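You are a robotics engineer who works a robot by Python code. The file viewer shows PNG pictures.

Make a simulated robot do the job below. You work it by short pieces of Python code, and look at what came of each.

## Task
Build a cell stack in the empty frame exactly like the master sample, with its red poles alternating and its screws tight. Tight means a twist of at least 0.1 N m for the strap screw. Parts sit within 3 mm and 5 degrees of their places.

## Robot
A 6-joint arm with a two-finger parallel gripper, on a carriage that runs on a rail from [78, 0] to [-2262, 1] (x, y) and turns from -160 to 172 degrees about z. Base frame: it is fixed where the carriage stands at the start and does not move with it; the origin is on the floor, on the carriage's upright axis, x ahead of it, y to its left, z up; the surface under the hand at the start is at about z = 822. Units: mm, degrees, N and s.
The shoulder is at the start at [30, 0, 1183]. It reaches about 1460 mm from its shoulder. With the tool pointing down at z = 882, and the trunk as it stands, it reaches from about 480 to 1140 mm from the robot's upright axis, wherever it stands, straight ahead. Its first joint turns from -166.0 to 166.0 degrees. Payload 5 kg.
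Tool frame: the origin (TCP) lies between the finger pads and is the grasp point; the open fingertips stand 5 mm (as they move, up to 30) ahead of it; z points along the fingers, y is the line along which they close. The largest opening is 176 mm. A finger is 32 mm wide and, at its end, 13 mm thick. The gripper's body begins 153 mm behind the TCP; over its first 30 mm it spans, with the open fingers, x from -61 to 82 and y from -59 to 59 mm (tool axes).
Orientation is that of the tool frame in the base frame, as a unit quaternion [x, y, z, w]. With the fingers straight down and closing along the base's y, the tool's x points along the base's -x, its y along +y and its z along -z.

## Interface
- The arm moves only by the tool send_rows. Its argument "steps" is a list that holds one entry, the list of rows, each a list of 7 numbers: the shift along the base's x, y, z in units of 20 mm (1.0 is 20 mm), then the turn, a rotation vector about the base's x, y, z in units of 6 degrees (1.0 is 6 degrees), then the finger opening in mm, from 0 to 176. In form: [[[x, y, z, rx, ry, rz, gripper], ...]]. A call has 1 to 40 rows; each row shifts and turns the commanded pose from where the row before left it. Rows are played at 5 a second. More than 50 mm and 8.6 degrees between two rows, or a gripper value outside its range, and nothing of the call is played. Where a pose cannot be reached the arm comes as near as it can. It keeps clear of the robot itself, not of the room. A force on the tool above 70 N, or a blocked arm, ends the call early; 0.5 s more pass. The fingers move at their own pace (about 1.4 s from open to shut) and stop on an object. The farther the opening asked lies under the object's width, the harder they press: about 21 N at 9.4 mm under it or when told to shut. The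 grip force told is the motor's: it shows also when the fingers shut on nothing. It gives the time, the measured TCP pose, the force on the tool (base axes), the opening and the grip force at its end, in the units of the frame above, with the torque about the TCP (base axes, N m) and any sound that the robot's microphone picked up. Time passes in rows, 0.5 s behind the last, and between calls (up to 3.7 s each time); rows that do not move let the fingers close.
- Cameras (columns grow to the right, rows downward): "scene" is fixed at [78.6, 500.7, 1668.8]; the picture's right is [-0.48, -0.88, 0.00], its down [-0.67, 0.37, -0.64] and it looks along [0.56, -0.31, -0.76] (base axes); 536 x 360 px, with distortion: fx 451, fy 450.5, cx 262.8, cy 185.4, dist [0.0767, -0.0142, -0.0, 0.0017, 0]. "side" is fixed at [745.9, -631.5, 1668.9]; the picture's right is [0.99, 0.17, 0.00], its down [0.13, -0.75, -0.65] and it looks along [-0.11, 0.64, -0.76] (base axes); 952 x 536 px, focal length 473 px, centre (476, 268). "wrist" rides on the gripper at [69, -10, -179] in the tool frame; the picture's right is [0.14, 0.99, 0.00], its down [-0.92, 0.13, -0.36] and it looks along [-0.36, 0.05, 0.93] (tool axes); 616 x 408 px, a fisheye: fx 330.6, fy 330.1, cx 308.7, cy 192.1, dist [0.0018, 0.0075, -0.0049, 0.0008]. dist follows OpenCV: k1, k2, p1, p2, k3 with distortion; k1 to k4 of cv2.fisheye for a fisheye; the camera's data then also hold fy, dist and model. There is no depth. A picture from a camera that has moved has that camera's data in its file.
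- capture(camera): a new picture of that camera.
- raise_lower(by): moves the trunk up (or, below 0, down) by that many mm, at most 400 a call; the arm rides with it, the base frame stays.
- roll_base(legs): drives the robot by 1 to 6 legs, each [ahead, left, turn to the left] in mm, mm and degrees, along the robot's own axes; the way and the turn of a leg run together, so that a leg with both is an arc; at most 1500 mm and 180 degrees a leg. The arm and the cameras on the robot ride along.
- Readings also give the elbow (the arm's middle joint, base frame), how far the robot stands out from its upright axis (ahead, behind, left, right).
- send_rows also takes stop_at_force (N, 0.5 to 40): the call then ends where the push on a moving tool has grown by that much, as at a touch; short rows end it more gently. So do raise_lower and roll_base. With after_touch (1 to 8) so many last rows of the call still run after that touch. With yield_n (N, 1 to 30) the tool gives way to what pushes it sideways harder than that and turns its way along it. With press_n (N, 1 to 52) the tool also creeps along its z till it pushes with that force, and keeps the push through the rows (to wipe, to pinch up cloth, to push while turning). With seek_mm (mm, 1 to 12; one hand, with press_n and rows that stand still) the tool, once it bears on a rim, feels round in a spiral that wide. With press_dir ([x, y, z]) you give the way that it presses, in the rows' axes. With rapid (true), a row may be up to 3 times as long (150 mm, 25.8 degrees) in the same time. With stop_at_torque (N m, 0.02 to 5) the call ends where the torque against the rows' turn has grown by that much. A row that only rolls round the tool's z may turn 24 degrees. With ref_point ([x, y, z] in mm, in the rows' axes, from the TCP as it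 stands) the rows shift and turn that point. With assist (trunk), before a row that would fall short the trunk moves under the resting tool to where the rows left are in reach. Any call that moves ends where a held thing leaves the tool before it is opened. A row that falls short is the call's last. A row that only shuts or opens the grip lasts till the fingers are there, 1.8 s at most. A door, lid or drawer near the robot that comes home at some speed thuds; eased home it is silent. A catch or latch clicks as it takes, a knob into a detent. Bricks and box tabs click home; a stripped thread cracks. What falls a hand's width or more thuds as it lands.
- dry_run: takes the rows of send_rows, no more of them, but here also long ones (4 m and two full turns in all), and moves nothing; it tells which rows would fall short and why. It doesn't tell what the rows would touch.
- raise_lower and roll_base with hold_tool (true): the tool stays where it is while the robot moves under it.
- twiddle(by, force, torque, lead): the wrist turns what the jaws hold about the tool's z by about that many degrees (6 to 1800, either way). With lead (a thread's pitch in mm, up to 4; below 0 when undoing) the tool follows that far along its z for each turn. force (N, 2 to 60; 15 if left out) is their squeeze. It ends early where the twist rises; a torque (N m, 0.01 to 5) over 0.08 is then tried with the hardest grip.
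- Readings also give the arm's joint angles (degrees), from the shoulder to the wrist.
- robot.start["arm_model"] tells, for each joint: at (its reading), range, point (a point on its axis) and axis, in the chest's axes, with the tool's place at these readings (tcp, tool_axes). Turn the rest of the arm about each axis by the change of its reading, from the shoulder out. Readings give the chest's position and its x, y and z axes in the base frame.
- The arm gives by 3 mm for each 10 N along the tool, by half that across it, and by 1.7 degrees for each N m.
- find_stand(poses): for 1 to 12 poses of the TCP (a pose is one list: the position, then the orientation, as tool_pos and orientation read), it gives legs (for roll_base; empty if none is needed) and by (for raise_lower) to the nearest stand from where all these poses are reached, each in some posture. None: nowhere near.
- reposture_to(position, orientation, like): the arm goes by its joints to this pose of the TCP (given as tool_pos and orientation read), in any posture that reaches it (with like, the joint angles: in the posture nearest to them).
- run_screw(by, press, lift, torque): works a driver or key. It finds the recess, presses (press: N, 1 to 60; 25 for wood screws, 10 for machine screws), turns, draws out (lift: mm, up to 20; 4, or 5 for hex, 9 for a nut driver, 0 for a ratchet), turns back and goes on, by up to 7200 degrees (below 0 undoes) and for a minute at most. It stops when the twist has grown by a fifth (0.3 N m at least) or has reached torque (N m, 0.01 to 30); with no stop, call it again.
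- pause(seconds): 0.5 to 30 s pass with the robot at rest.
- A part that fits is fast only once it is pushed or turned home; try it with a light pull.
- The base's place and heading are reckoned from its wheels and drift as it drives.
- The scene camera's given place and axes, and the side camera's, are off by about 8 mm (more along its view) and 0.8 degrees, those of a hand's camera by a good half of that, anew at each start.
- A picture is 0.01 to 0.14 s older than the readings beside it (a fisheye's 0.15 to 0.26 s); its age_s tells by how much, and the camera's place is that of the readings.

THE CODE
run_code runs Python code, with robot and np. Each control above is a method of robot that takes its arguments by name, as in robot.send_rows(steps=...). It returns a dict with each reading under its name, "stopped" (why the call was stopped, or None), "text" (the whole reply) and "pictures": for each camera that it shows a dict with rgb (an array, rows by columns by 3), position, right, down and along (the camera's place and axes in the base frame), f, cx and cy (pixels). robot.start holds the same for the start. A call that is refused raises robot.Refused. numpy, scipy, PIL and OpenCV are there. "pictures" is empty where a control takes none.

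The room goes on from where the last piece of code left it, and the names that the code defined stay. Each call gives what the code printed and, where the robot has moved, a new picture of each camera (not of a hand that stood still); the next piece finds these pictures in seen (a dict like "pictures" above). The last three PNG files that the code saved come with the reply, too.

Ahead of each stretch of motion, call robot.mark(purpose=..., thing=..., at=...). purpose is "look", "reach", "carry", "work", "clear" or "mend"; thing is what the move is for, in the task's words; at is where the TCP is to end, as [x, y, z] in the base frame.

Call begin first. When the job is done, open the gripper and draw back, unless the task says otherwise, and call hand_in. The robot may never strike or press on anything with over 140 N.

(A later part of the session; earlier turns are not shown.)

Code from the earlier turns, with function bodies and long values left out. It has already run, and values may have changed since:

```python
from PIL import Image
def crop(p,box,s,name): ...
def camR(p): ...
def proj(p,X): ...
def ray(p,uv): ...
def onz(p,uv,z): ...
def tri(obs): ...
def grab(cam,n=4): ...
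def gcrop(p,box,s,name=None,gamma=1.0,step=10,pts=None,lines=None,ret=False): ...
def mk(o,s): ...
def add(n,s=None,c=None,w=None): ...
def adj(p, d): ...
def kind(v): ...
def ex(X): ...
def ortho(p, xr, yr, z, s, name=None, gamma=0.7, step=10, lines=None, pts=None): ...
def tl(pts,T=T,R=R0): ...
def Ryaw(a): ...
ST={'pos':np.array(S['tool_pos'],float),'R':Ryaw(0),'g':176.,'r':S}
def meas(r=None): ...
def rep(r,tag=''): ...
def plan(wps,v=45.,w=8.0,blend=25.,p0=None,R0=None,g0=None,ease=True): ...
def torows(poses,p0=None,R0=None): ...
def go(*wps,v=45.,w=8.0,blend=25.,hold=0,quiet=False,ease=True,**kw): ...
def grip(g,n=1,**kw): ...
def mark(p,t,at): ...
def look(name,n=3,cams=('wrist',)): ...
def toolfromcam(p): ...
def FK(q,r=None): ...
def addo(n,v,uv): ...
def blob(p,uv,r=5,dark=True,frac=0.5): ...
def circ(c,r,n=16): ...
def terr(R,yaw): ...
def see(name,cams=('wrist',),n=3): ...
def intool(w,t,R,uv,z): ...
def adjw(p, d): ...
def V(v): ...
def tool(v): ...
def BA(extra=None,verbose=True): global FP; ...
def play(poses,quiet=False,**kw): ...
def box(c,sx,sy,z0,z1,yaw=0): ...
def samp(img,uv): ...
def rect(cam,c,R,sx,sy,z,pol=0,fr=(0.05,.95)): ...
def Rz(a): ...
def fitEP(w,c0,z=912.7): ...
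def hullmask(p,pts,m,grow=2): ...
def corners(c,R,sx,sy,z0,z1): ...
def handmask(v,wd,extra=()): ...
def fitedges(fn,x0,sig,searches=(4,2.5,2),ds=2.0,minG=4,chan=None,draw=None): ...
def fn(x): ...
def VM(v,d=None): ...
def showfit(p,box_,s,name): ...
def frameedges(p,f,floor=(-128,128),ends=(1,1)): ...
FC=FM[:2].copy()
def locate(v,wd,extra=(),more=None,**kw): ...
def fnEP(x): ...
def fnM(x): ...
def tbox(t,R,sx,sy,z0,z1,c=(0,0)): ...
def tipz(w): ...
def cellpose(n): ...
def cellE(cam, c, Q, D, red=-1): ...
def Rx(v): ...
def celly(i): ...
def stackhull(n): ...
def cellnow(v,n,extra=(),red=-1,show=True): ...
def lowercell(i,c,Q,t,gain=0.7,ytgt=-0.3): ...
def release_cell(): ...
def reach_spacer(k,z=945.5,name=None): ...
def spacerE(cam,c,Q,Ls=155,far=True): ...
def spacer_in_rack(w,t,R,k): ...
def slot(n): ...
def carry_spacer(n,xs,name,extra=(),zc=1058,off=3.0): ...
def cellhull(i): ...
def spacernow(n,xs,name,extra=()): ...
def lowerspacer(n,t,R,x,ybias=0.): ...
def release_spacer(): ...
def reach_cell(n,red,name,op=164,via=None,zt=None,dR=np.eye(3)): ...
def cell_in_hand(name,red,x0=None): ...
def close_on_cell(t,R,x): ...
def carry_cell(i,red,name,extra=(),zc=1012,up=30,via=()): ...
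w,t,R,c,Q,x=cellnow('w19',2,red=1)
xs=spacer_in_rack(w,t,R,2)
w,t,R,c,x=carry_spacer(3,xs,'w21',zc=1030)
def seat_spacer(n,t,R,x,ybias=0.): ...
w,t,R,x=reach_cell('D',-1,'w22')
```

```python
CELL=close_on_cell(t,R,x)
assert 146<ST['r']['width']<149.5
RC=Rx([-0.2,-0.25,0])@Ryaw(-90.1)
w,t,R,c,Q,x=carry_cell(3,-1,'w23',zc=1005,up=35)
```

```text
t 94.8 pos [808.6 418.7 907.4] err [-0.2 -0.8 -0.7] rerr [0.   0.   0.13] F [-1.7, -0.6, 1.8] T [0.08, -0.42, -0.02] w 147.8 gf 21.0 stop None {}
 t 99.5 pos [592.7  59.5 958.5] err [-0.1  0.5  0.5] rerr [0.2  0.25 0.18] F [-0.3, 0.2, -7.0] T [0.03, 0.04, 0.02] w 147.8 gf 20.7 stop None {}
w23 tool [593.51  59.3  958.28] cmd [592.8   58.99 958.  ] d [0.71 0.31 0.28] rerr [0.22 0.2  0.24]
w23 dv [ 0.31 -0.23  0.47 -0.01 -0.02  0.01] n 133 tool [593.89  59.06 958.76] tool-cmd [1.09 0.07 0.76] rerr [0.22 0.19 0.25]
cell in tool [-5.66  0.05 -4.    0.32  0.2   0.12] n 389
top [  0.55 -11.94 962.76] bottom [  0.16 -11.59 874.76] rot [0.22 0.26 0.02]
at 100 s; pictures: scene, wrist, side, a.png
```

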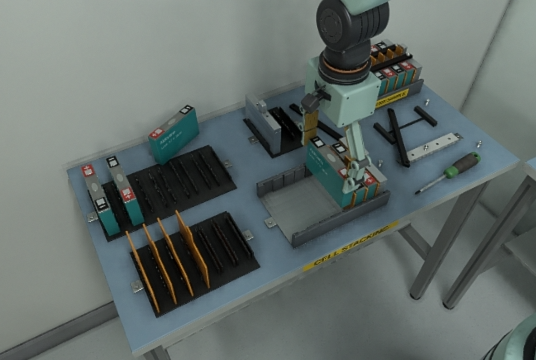

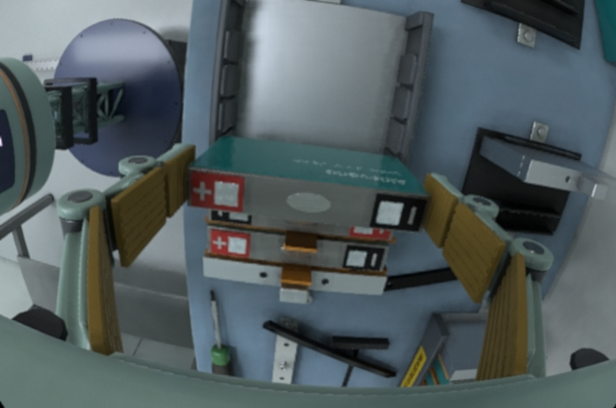

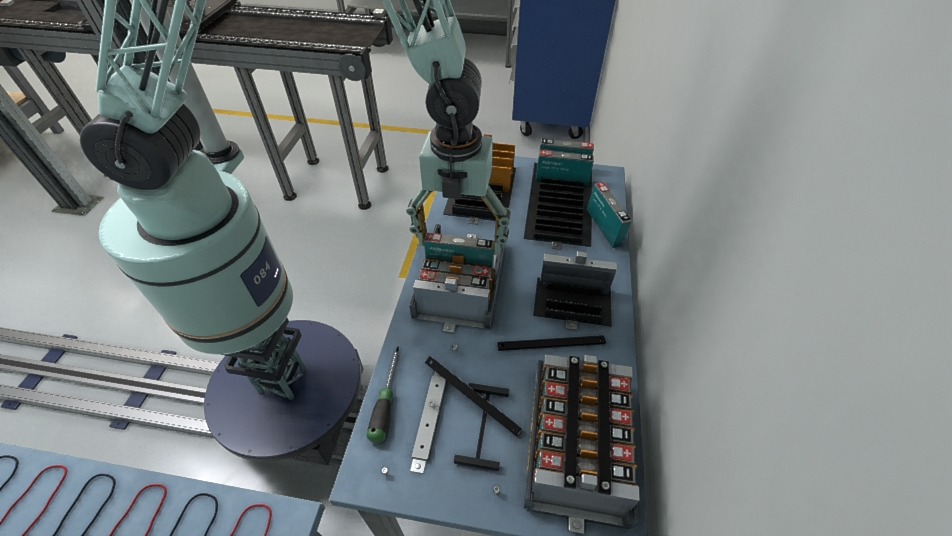

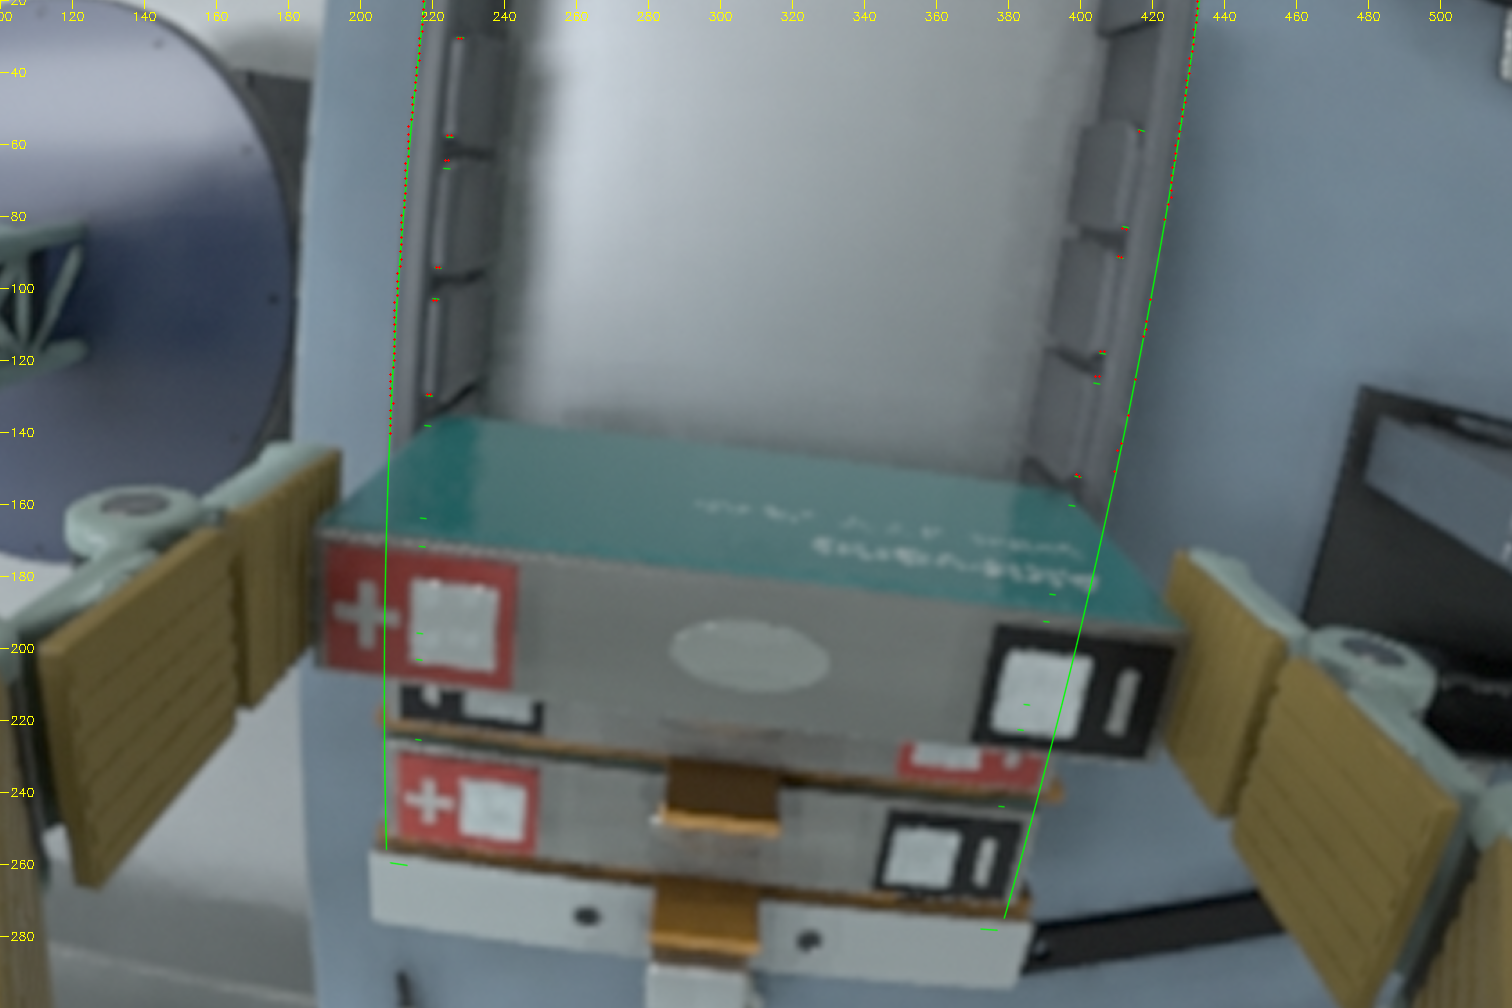

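```python
def seat_cell(i,red,name,c,Q,t,x):
    global CELL
    CELL=x.copy()
    r=lowercell(i,c,Q,t,gain=0.7,ytgt=-0.2)
    see(name); w,t,R,c,Q,x=cellnow(name,i,red=red)
    assert abs(c[2]-913.2)<1.5 and -1.2<c[1]-celly(i)<0.45 and abs(c[0]-FC[0])<1.2 and abs(terr(Q,-90)[2])<0.45, 'check the cell'
def next_spacer(n,a,b,**kw):
    w,t,R=reach_spacer(n-1,name=a,**kw)
    xs=spacer_in_rack(w,t,R,n-1)
    assert abs(xs[0])<3 and abs(xs[1]+(2.4 if n!=5 else -2.4))<2.5 and 32.5<xs[2]<38
    return carry_spacer(n,xs,b,zc=1030)
seat_cell(3,-1,'w24',c,Q,t,x)
release_cell()
w,t,R,c,x=next_spacer(4,'w25','w26')
```

```text
corr [-0.46 -3.59  0.  ] [-0.154 -0.182 -0.014]
 t 103.1 pos [593.   54.2 908.6] err [ 0.7 -1.2 -1. ] rerr [0.27 0.35 0.11] F [-0.3, 0.2, -7.7] T [0.04, 0.06, 0.02] w 147.8 gf 20.5 stop stopped in row 15: the force on the tool changed by as much as was asked; the commanded pose now lies on the row's line, as far along as the tool got {}
w24 tool [593.12  53.39 908.96] cmd [592.34  55.4  909.59] d [ 0.78 -2.01 -0.63] rerr [0.22 0.47 0.21]
w24 dv [ 0.31  1.04  0.78  0.04 -0.01  0.05] n 169 tool [593.53  54.57 909.69] tool-cmd [ 1.19 -0.84  0.1 ] rerr [0.26 0.45 0.26]
cell in tool [-5.68  0.06 -4.02  0.39  0.32  0.18] n 350
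top [  0.2  -16.45 913.72] bottom [ -0.42 -16.11 825.73] rot [ 0.22  0.41 -0.04]
 t 104.5 pos [592.  55. 909.] err [-0.3 -0.4  0.4] rerr [0.27 0.35 0.11] F [-0.2, 0.2, 0.1] T [-0.02, 0.0, 0.0] w 161.5 gf 0.1 stop None {}
 t 108.6 pos [588.2 393.3 945.7] err [ 0.4 -2.   0.2] rerr [-0.11  0.    0.24] F [-0.3, 0.9, 0.0] T [-0.01, 0.01, 0.02] w 16.5 gf 0.0 stop None {}
w25 tool [588.65 394.34 945.62] cmd [587.8 395.3 945.5] d [ 0.85 -0.96  0.12] rerr [-0.19 -0.05  0.31]
spacer in tool [ 0.36 -1.43 36.82 -0.05] [(3, 0.08), (78, -0.23), (78, 0.21), (32, -0.08), (32, 0.07), (2, -0.25)]
 t 109.5 pos [588.1 393.2 945.7] err [ 0.3 -2.1  0.2] rerr [0.   0.   0.24] F [-0.2, 0.9, 0.0] T [0.05, -0.01, 0.02] w 2.9 gf 15.9 stop None {}
 t 113.0 pos [594.6  69.  997.7] err [ 0.8  0.2 -0.1] rerr [-0.11  0.    0.24] F [-0.5, 0.4, -1.3] T [0.0, 0.01, -0.03] w 2.9 gf 15.1 stop None {}
w26 tool [595.42  68.03 997.49] cmd [593.76  68.84 997.82] d [ 1.66 -0.81 -0.34] rerr [-0.11 -0.01  0.34]
w26 dv [-0.81  1.52  0.58  0.06  0.03 -0.07] n 140 tool [594.54  69.64 998.05] tool-cmd [0.77 0.8  0.22] rerr [-0.06  0.02  0.27]
spacer in tool [ 0.44 -0.46 36.87  0.21] [(3, -0.02), (78, 0.09), (78, -0.11)]
top [  0.68   3.81 961.18] bottom [  0.65   3.72 874.18] rot [-0.06  0.02 -0.29] slot 0.0
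at 113 s; pictures: scene, wrist, side, a.png, b.png
```

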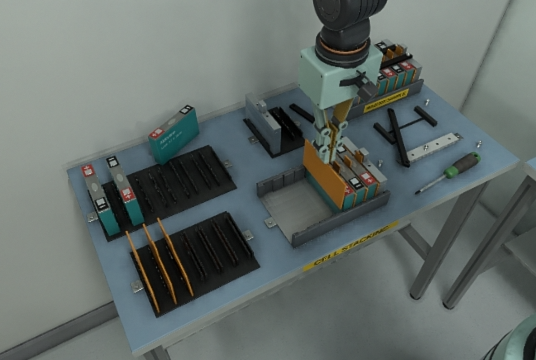

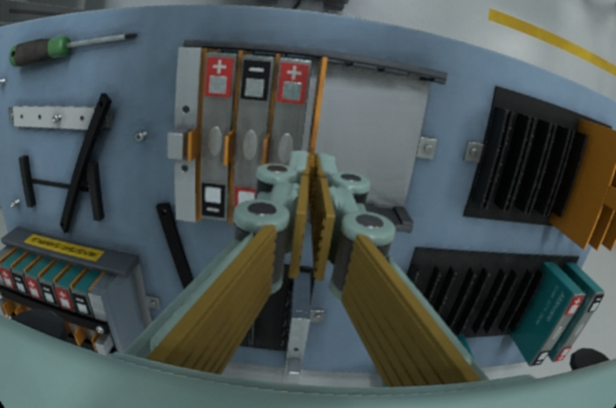

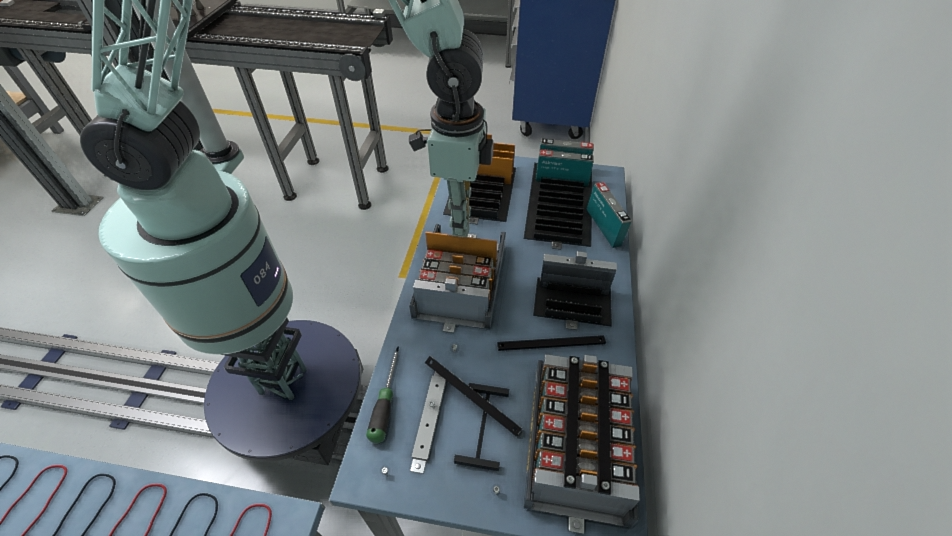

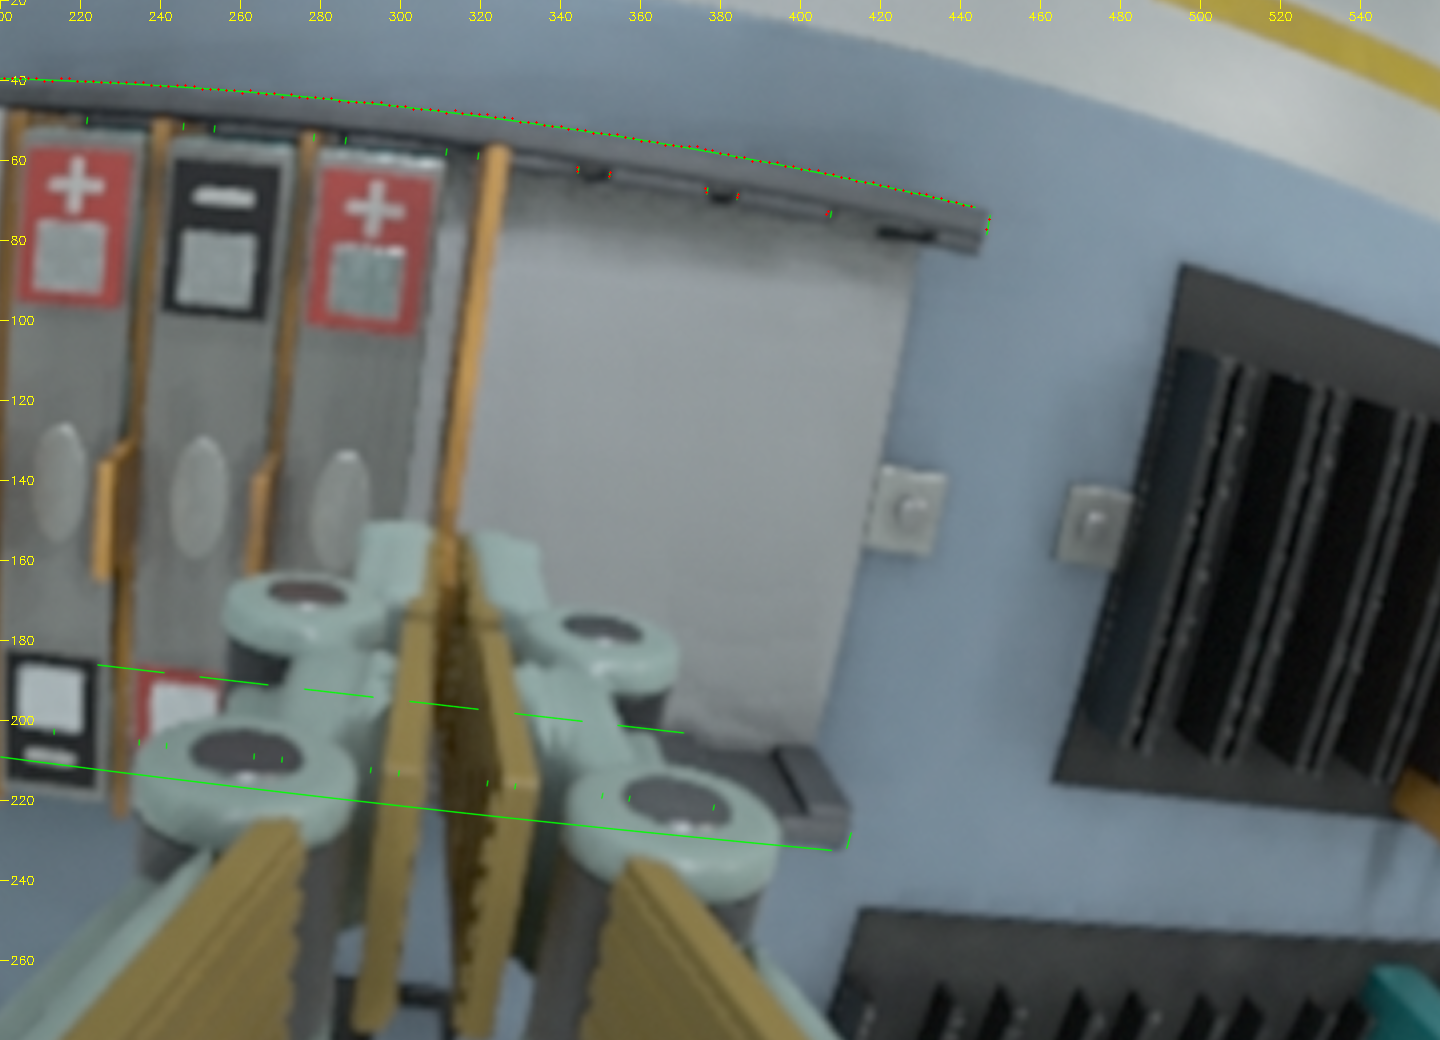

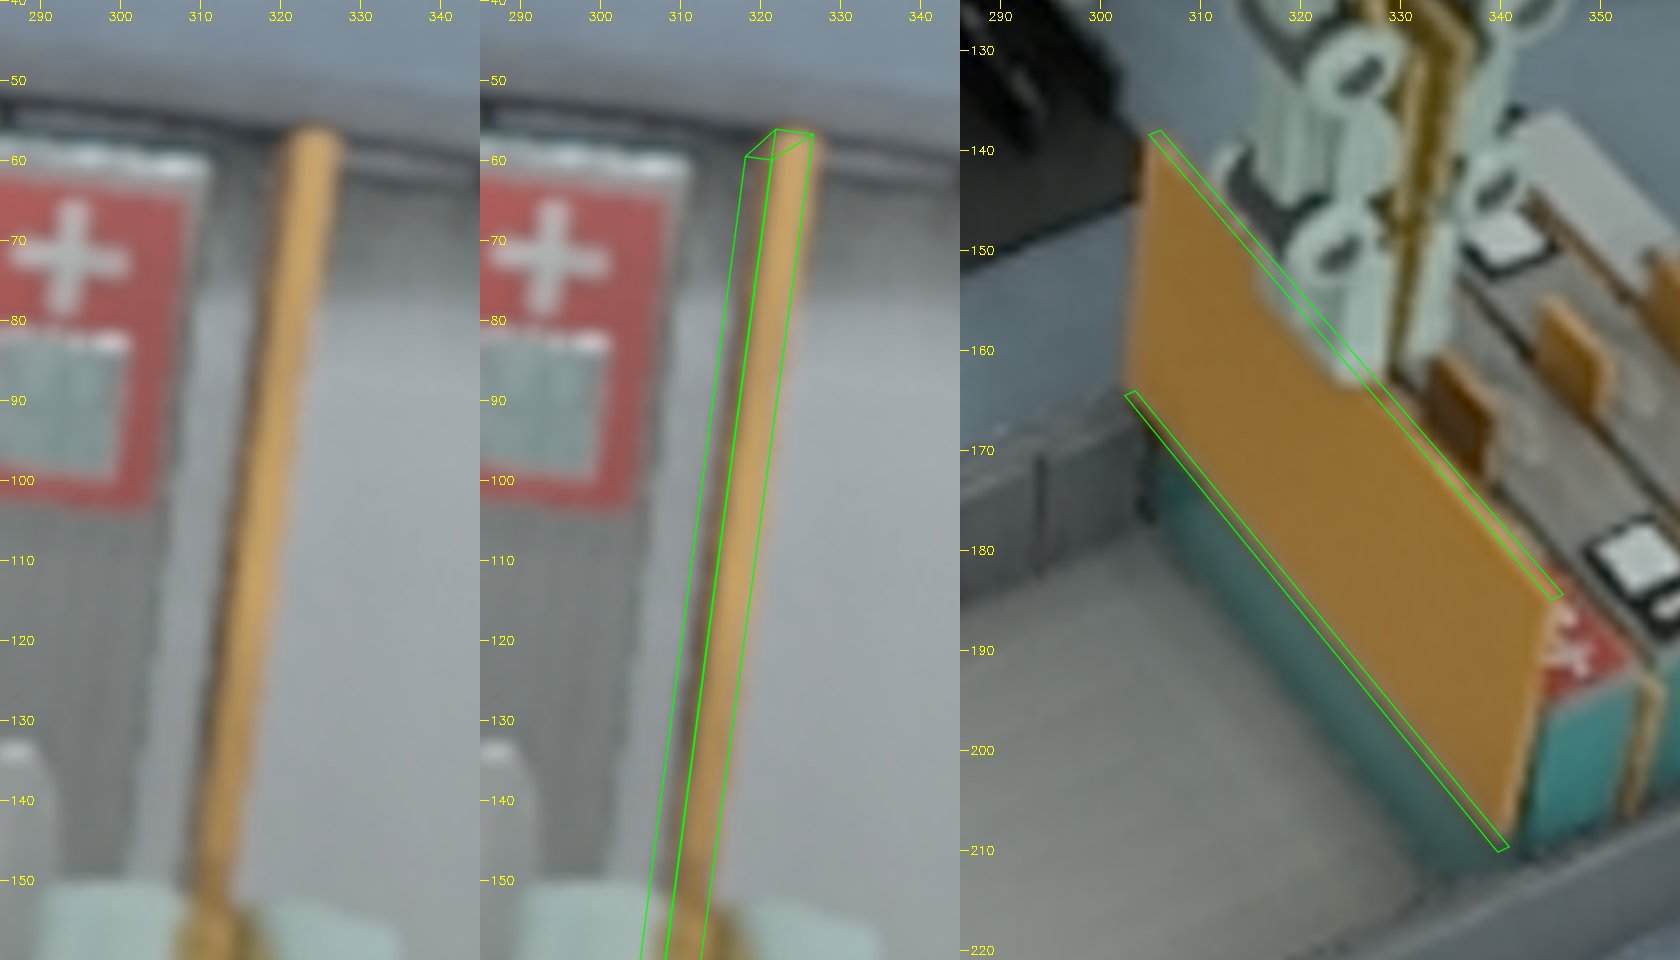

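```python
seat_spacer(4,t,R,x)
gcrop(V('scene'),(0,270,150,360),8,'a.png',0.7)
gcrop(V('w0'),(510,190,616,250),10,'b.png',0.7)
gcrop(V('side'),(560,0,660,200),6,'c.png',0.7)
```

```text
corr [-0.66 -4.22  0.  ] H 51.177937411610515
 t 114.5 pos [593.   63.7 989.8] err [-0.1 -0.9 -1. ] rerr [-0.11  0.    0.24] F [-0.3, 0.7, -0.2] T [-0.03, 0.0, -0.02] w 2.9 gf 15.7 stop stopped in row 5: the force on the tool changed by as much as was asked; the commanded pose now lies on the row's line, as far along as the tool got {}
seat dz 44.11521188161953
Traceback (most recent call last):
  File "code47", line 2, in <module>
    seat_spacer(4,t,R,x)
    ~~~~~~~~~~~^^^^^^^^^
  File "code44", line 5, in seat_spacer
    assert abs(ST['pos'][2]-zexp)<2.5 and abs(r['force'][1])<4 and abs(r['force'][0])<4
           ^^^^^^^^^^^^^^^^^^^^^^^^^^^^^^^^^^^^^^^^^^^^^^^^^^^^^^^^^^^^^^^^^^^^^^^^^^^^
AssertionError
at 114 s; pictures: scene, wrist, side
```

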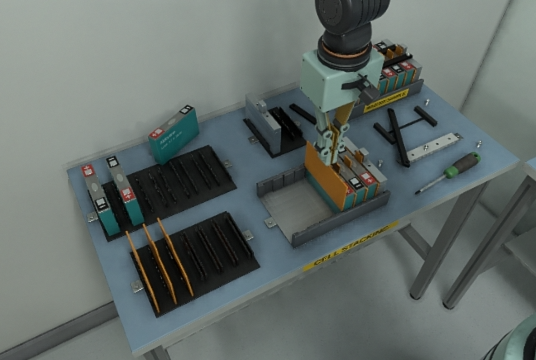

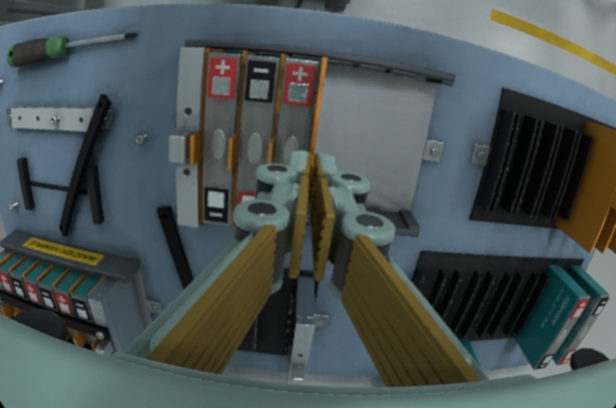

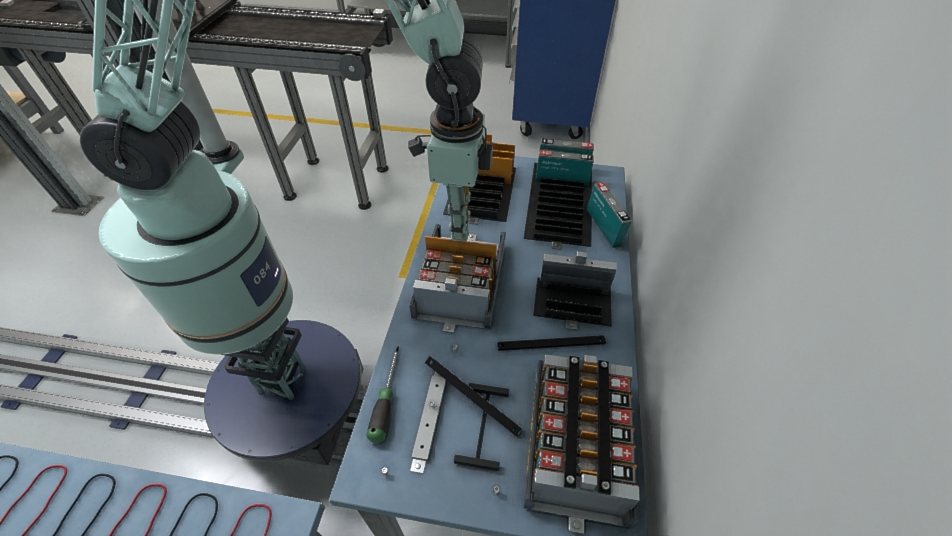

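```python
w,t,R,c,x=spacernow(4,x,'w27')
ims=[]
for v in ('w26','w27','w21','w16'):
    n={'w21':3,'w16':2}.get(v,4)
    ims.append(ortho(V(v),(500,530),(slot(n)-60,slot(n)+100),866.8,9.5))
Image.fromarray(np.vstack(ims)).save('c.png')
```

```text
w27 tool [595.32  64.33 990.26] cmd [593.1   64.64 990.76] d [ 2.21 -0.31 -0.5 ] rerr [-0.23 -0.16  0.3 ]
w27 dv [-1.07  0.08  0.62  0.01  0.04 -0.05] n 141 tool [594.13  64.38 990.83] tool-cmd [ 1.03 -0.26  0.07] rerr [-0.22 -0.12  0.25]
spacer in tool [ 0.44 -0.38 36.93  0.13] [(3, -0.02), (78, 0.16), (78, -0.18)]
top [  0.37  -1.48 953.9 ] bottom [  0.56  -1.81 866.91] rot [-0.22 -0.12 -0.24] slot 0.0
at 114 s; pictures: a.png, b.png, c.png
```

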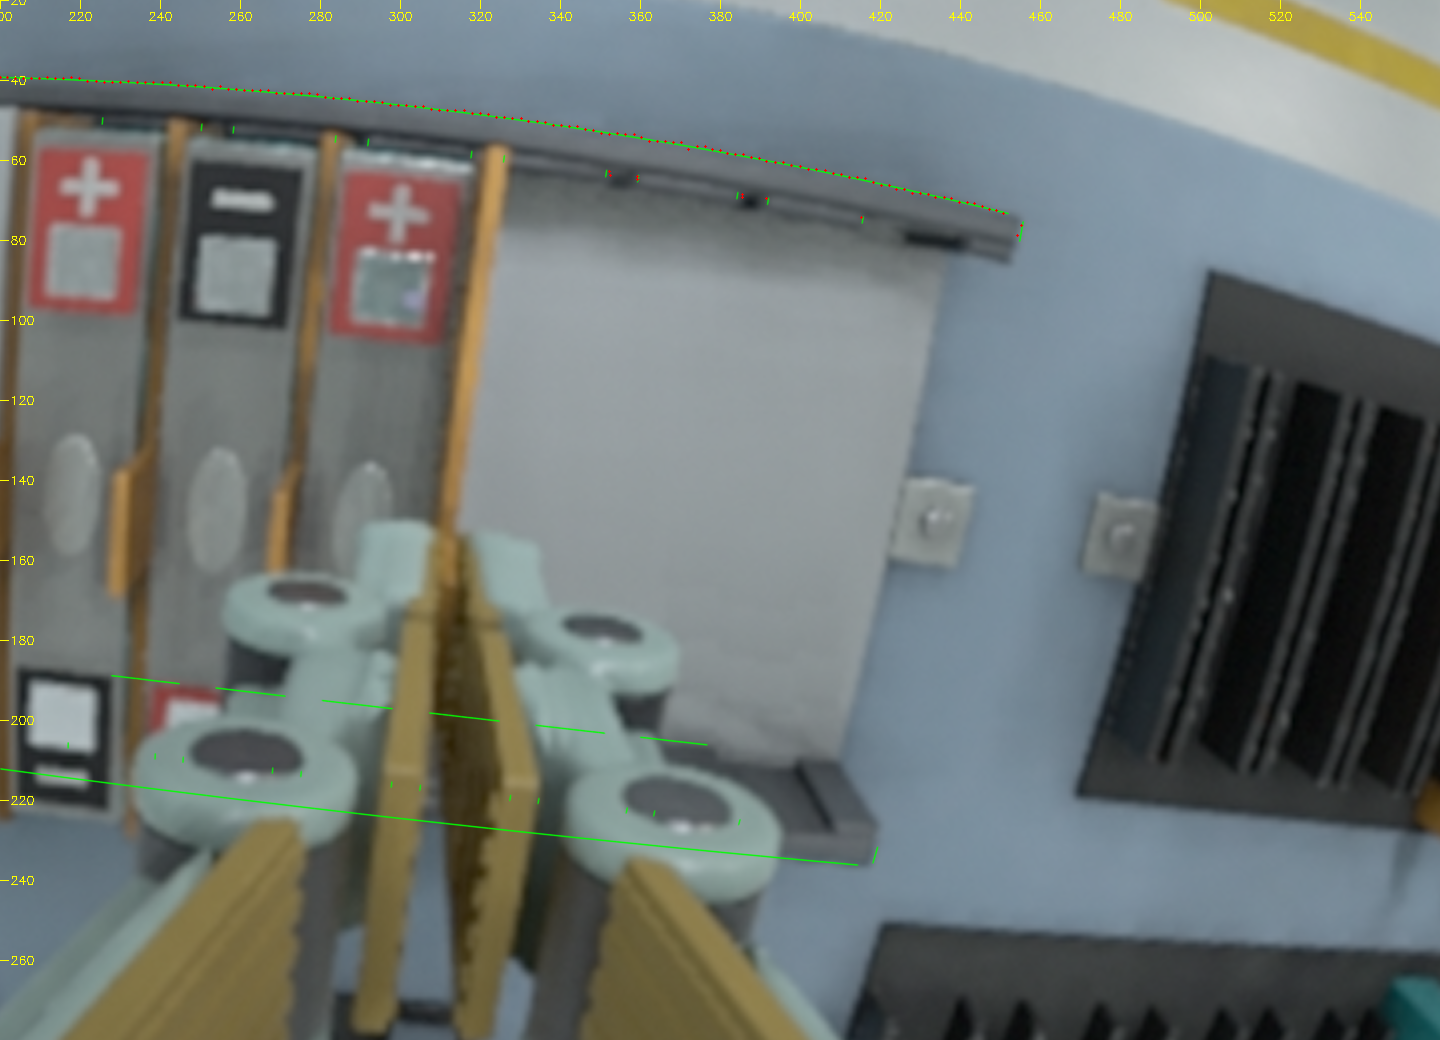

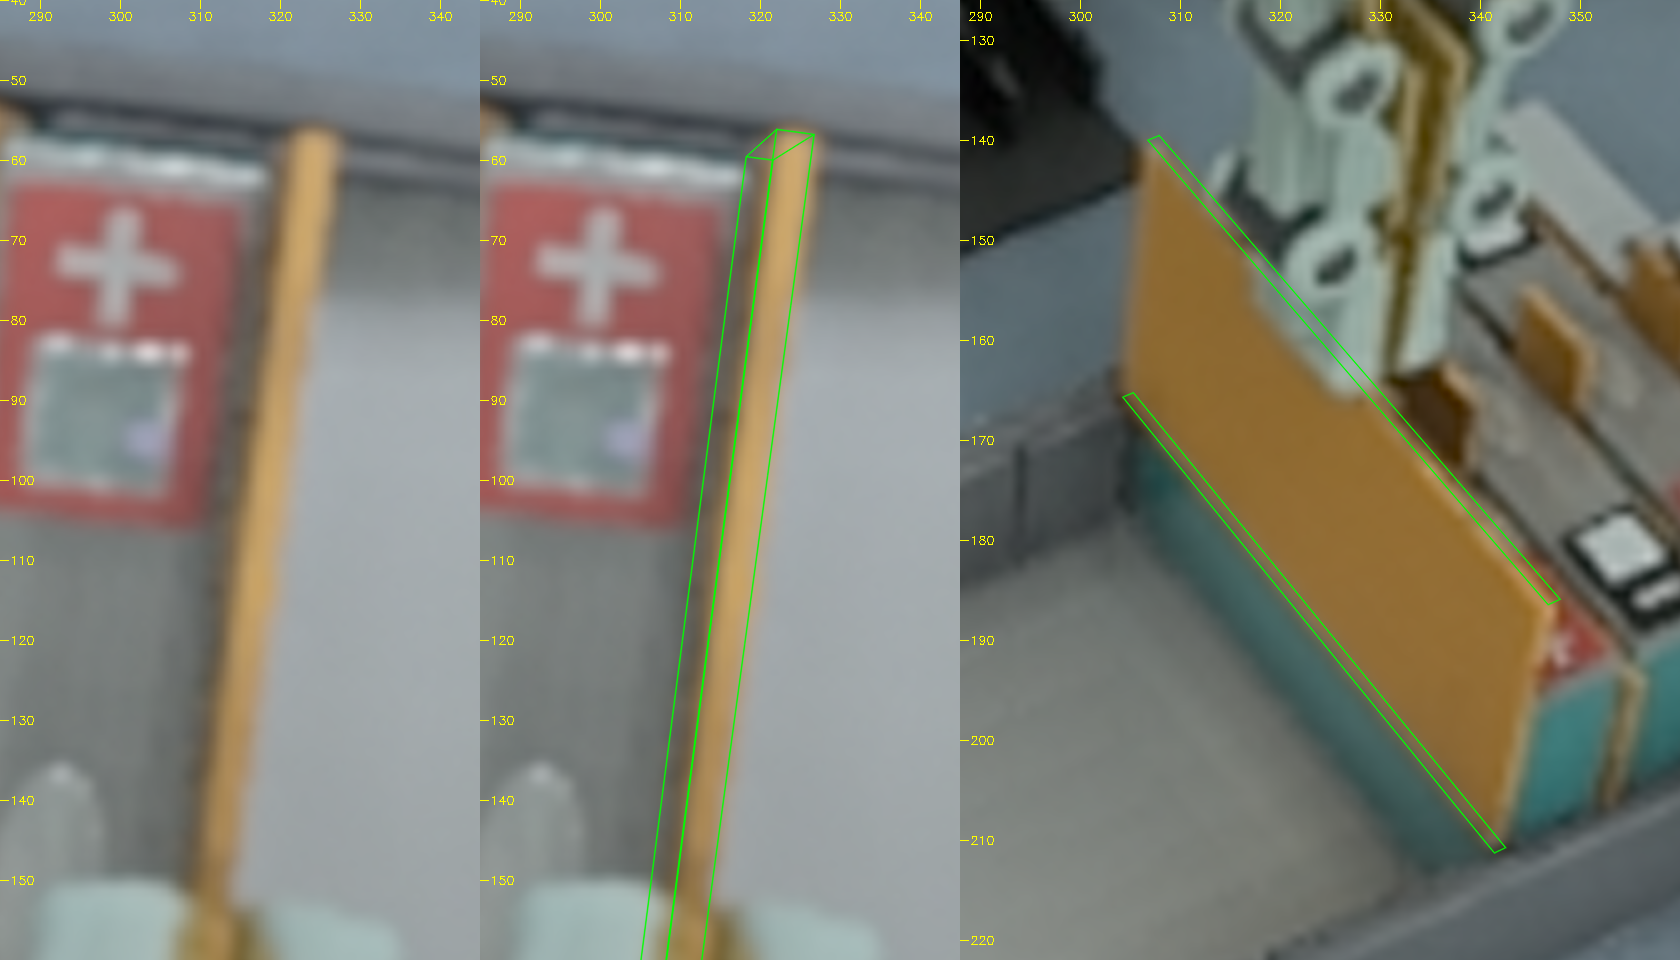

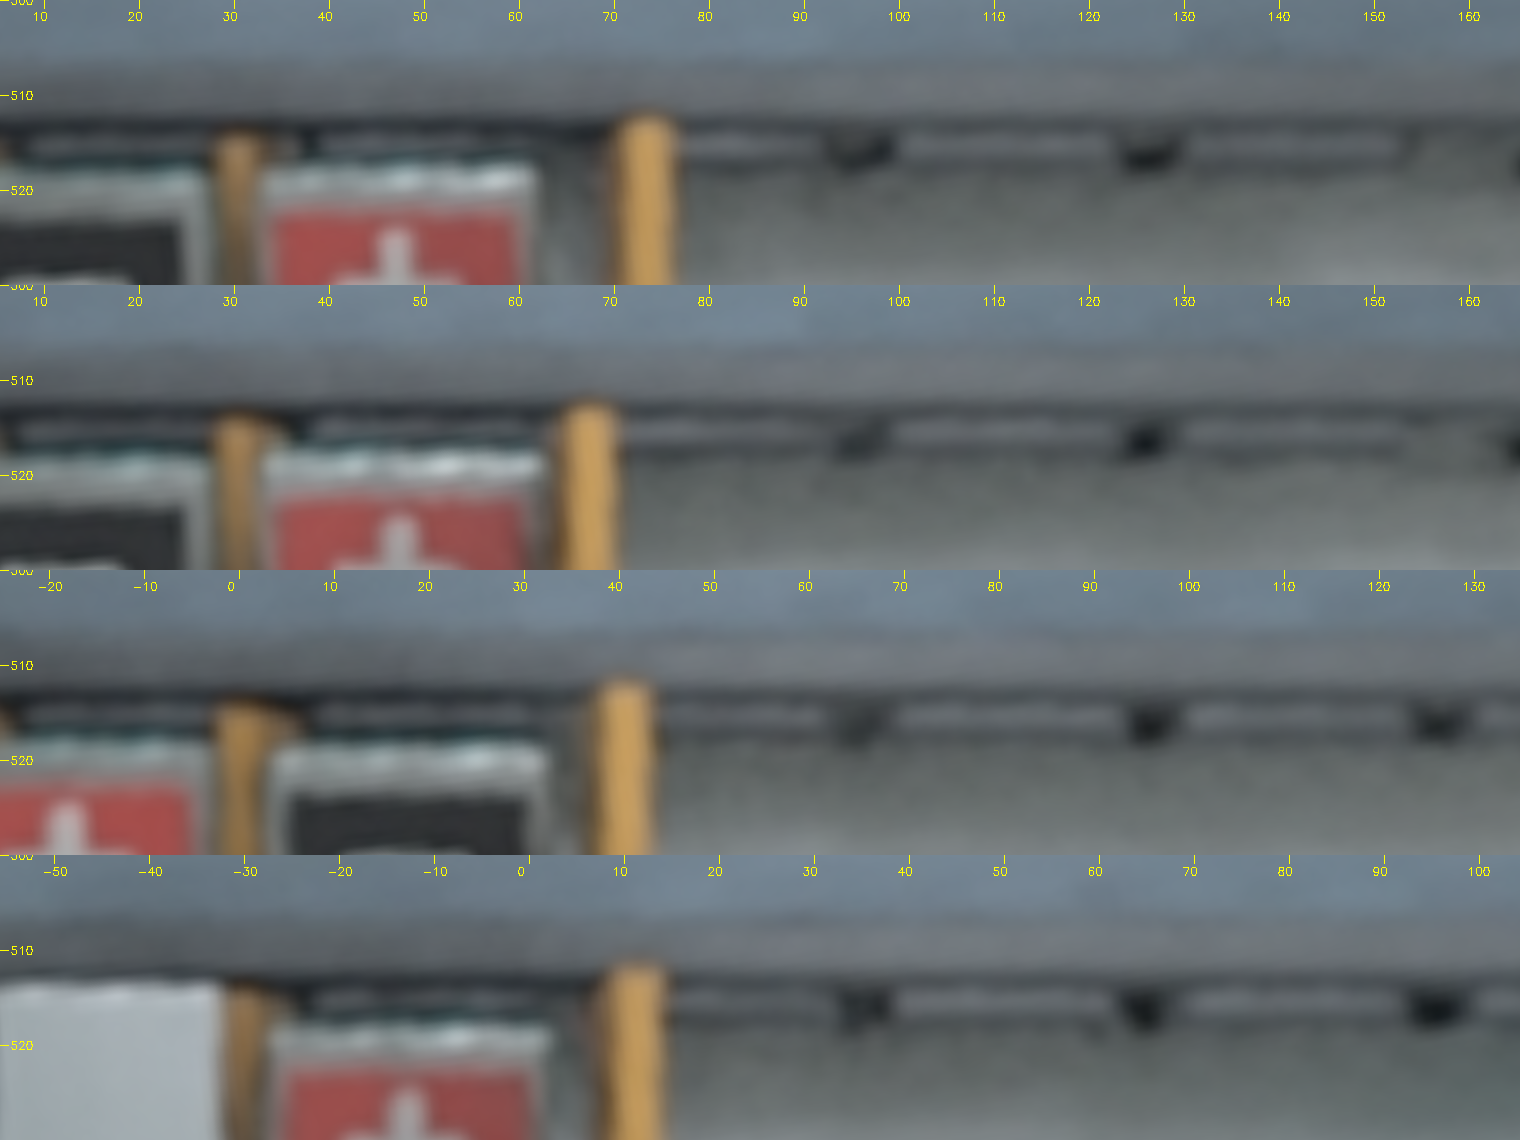

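```python
p=ST['pos']+[-0.5,1.3,0]; H=t[2]-x[2]-87-823; zexp=p[2]-H
r=go((p+[0,0,0.3],None,None,1.5),(p+[0,0,-5],None,None,2.5),(p+[0,0,-H+4],None,None,5),(p+[0,0,-H-4],None,None,2),blend=1,ease=False,stop_at_force=5)
print(ST['pos'][2]-zexp)
gcrop(V('scene'),(0,270,150,360),8,'a.png',0.7)
gcrop(V('w0'),(510,190,616,250),10,'b.png',0.7)
gcrop(V('side'),(560,0,660,200),6,'c.png',0.7)
```

```text
t 117.9 pos [594.2  64.4 944.7] err [ 1.6 -1.5 -1. ] rerr [-0.11  0.    0.24] F [0.9, 0.1, -0.7] T [-0.01, 0.07, 0.01] w 2.9 gf 15.6 stop stopped in row 14: the force on the tool changed by as much as was asked; the commanded pose now lies on the row's line, as far along as the tool got {}
-1.1578117927930407
at 118 s; pictures: scene, wrist, side, a.png, b.png, c.png
```

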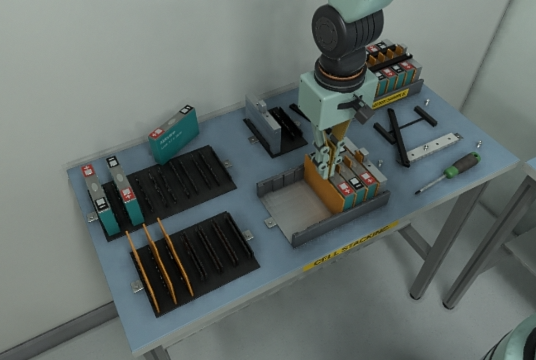

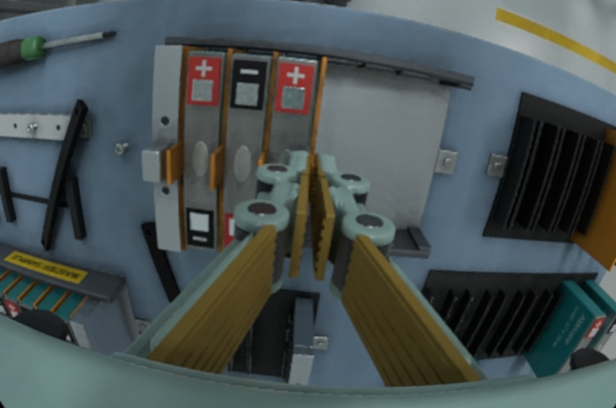

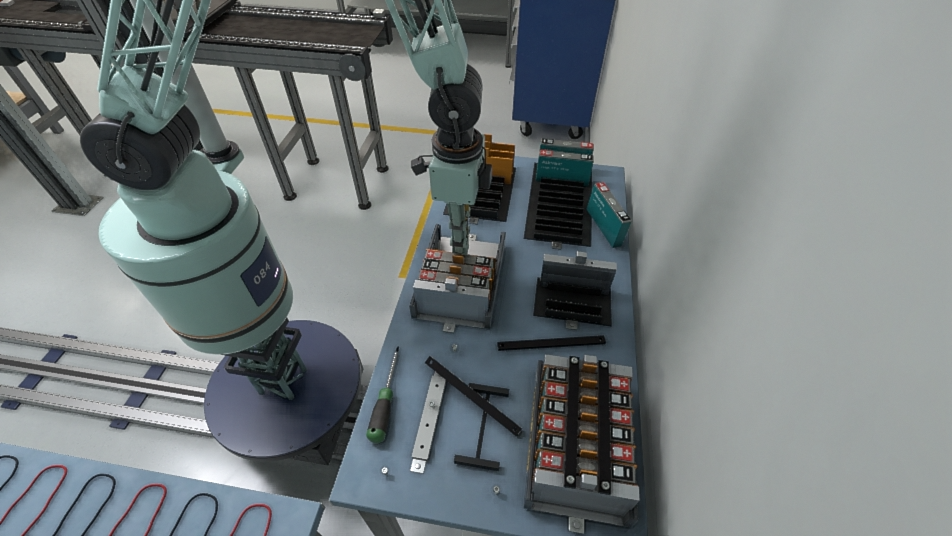

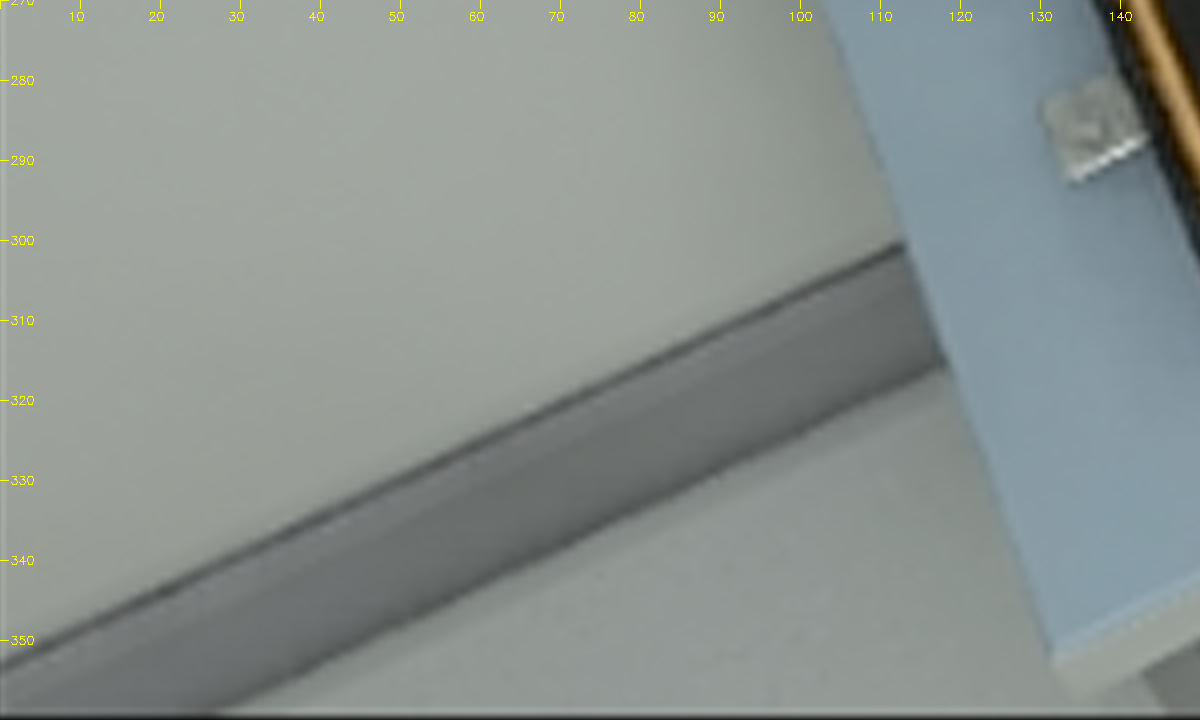

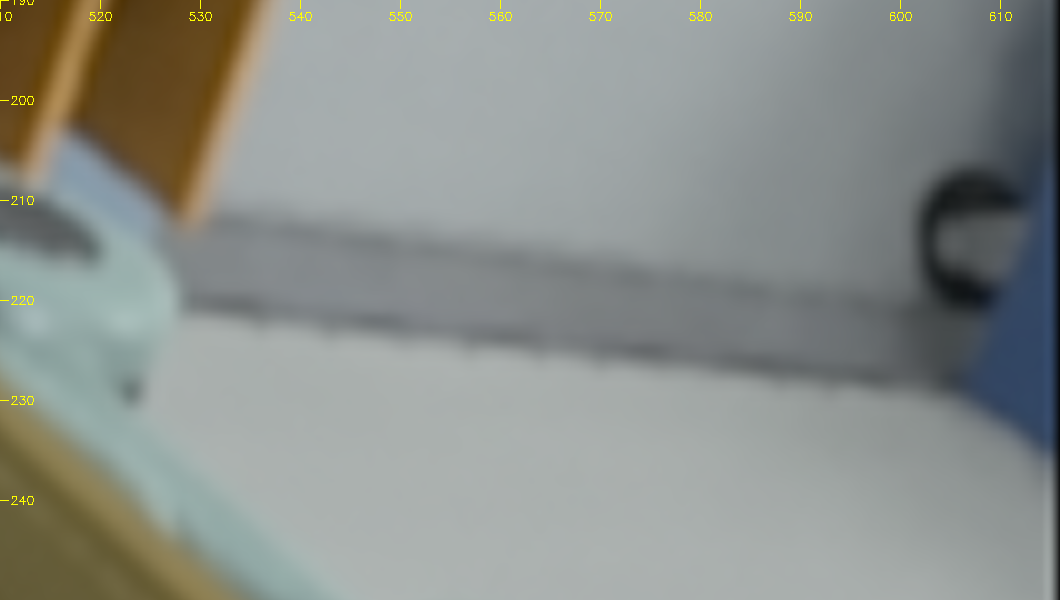

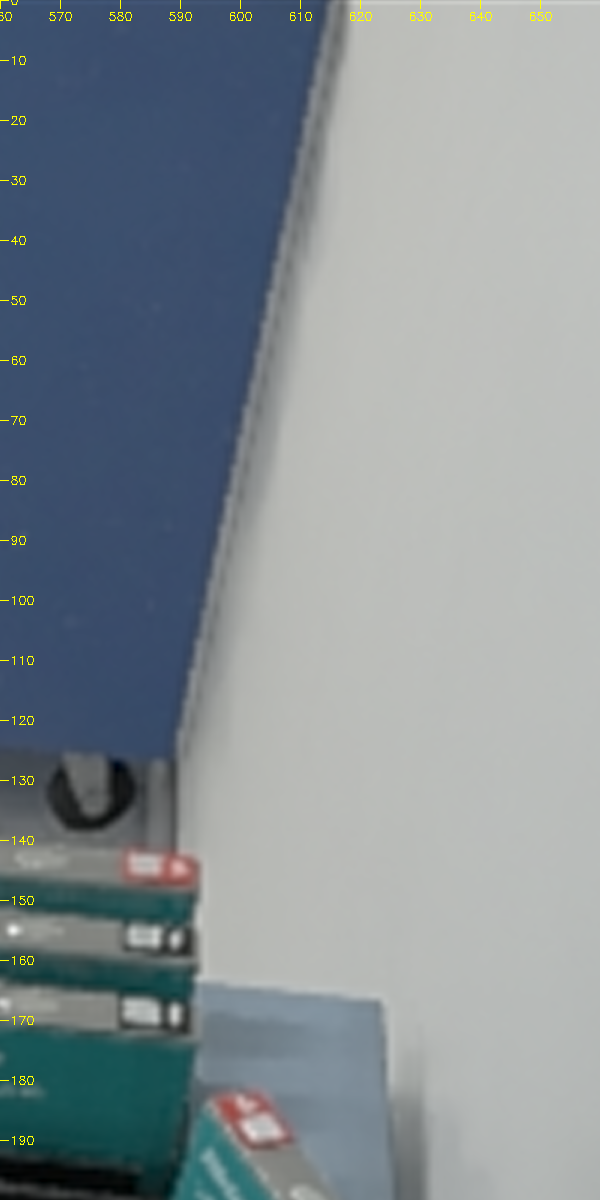

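```python
sc,w0,sd=V('scene'),V('w0'),V('side')
print('skirting foot',onz(sc,(118,315.7),0),onz(sc,(30,358.3),0),onz(w0,(540,212),0),onz(w0,(590,219.3),0),onz(sd,(584.5,135),0))
def xline(obs):
    A=[];b=[]
    for p,uv in obs:
        d=ray(p,uv)[0]; n=np.array([d[2],-d[0]]); n/=np.linalg.norm(n); A.append(n); b.append(n@p['position'][[0,2]])
    return np.linalg.lstsq(np.array(A),np.array(b),rcond=None)[0]
print('wall line',xline([(sc,(112,300.3)),(sc,(2,352)),(w0,(540,222.3)),(w0,(590,228.5)),(sd,(589.5,135))]))
print('foot line',xline([(sc,(118,315.7)),(sc,(30,358.3)),(w0,(540,212)),(w0,(590,219.3)),(sd,(584.5,135))]))
print('table back',onz(sd,(623.5,167),820),onz(sd,(640,480),820))
```

```text
skirting foot [993.35706751 644.65051294   0.        ] [992.36920941 963.41125473   0.        ] [ 987.79293283 1413.22327953    0.        ] [ 990.85179494 1870.97959372    0.        ] [ 987.89813309 2021.56298569    0.        ]
wall line [1001.49781485  110.93999944]
foot line [985.42661698  12.80485692]
table back [984.76164476 568.64588335 820.        ] [ 979.40763637 -325.15515398  820.        ]
at 118 s; pictures: none, as the robot has not moved
```

```python
release_spacer()
w,t,R,x=reach_cell('C',+1,'w28',op=162)
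```

```text
t 118.6 pos [594.1  64.4 944.7] err [ 1.5 -1.5 -1. ] rerr [-0.11  0.    0.24] F [0.7, -0.9, 0.8] T [0.01, -0.01, 0.0] w 9.9 gf 0.0 stop None {}
yaw 25.533423581484044 grasp [922.77494372 296.24381706 904.89916509]
 t 122.3 pos [923.1 294.4 904.5] err [ 0.3 -1.8 -0.4] rerr [-0.2  -0.16  0.06] F [0.4, -0.1, -0.5] T [0.0, 0.02, -0.02] w 162.0 gf 0.0 stop None {}
w28 tool [924.04 295.05 905.22] cmd [922.77 296.24 904.9 ] d [ 1.27 -1.2   0.32] rerr [-0.3  -0.02  0.06]
cell in tool [-5.76  1.37 -5.83 -1.73  2.68 -1.6 ] n 399 res [-0.2, 0.5, 0.03, -0.2, -0.07, 0.03, 0.02, 0.59, 0.05, -0.04, 0.02, -0.01, 0.12, -0.09, -0.19, -0.14]
at 122 s; pictures: scene, wrist, side, a.png
```

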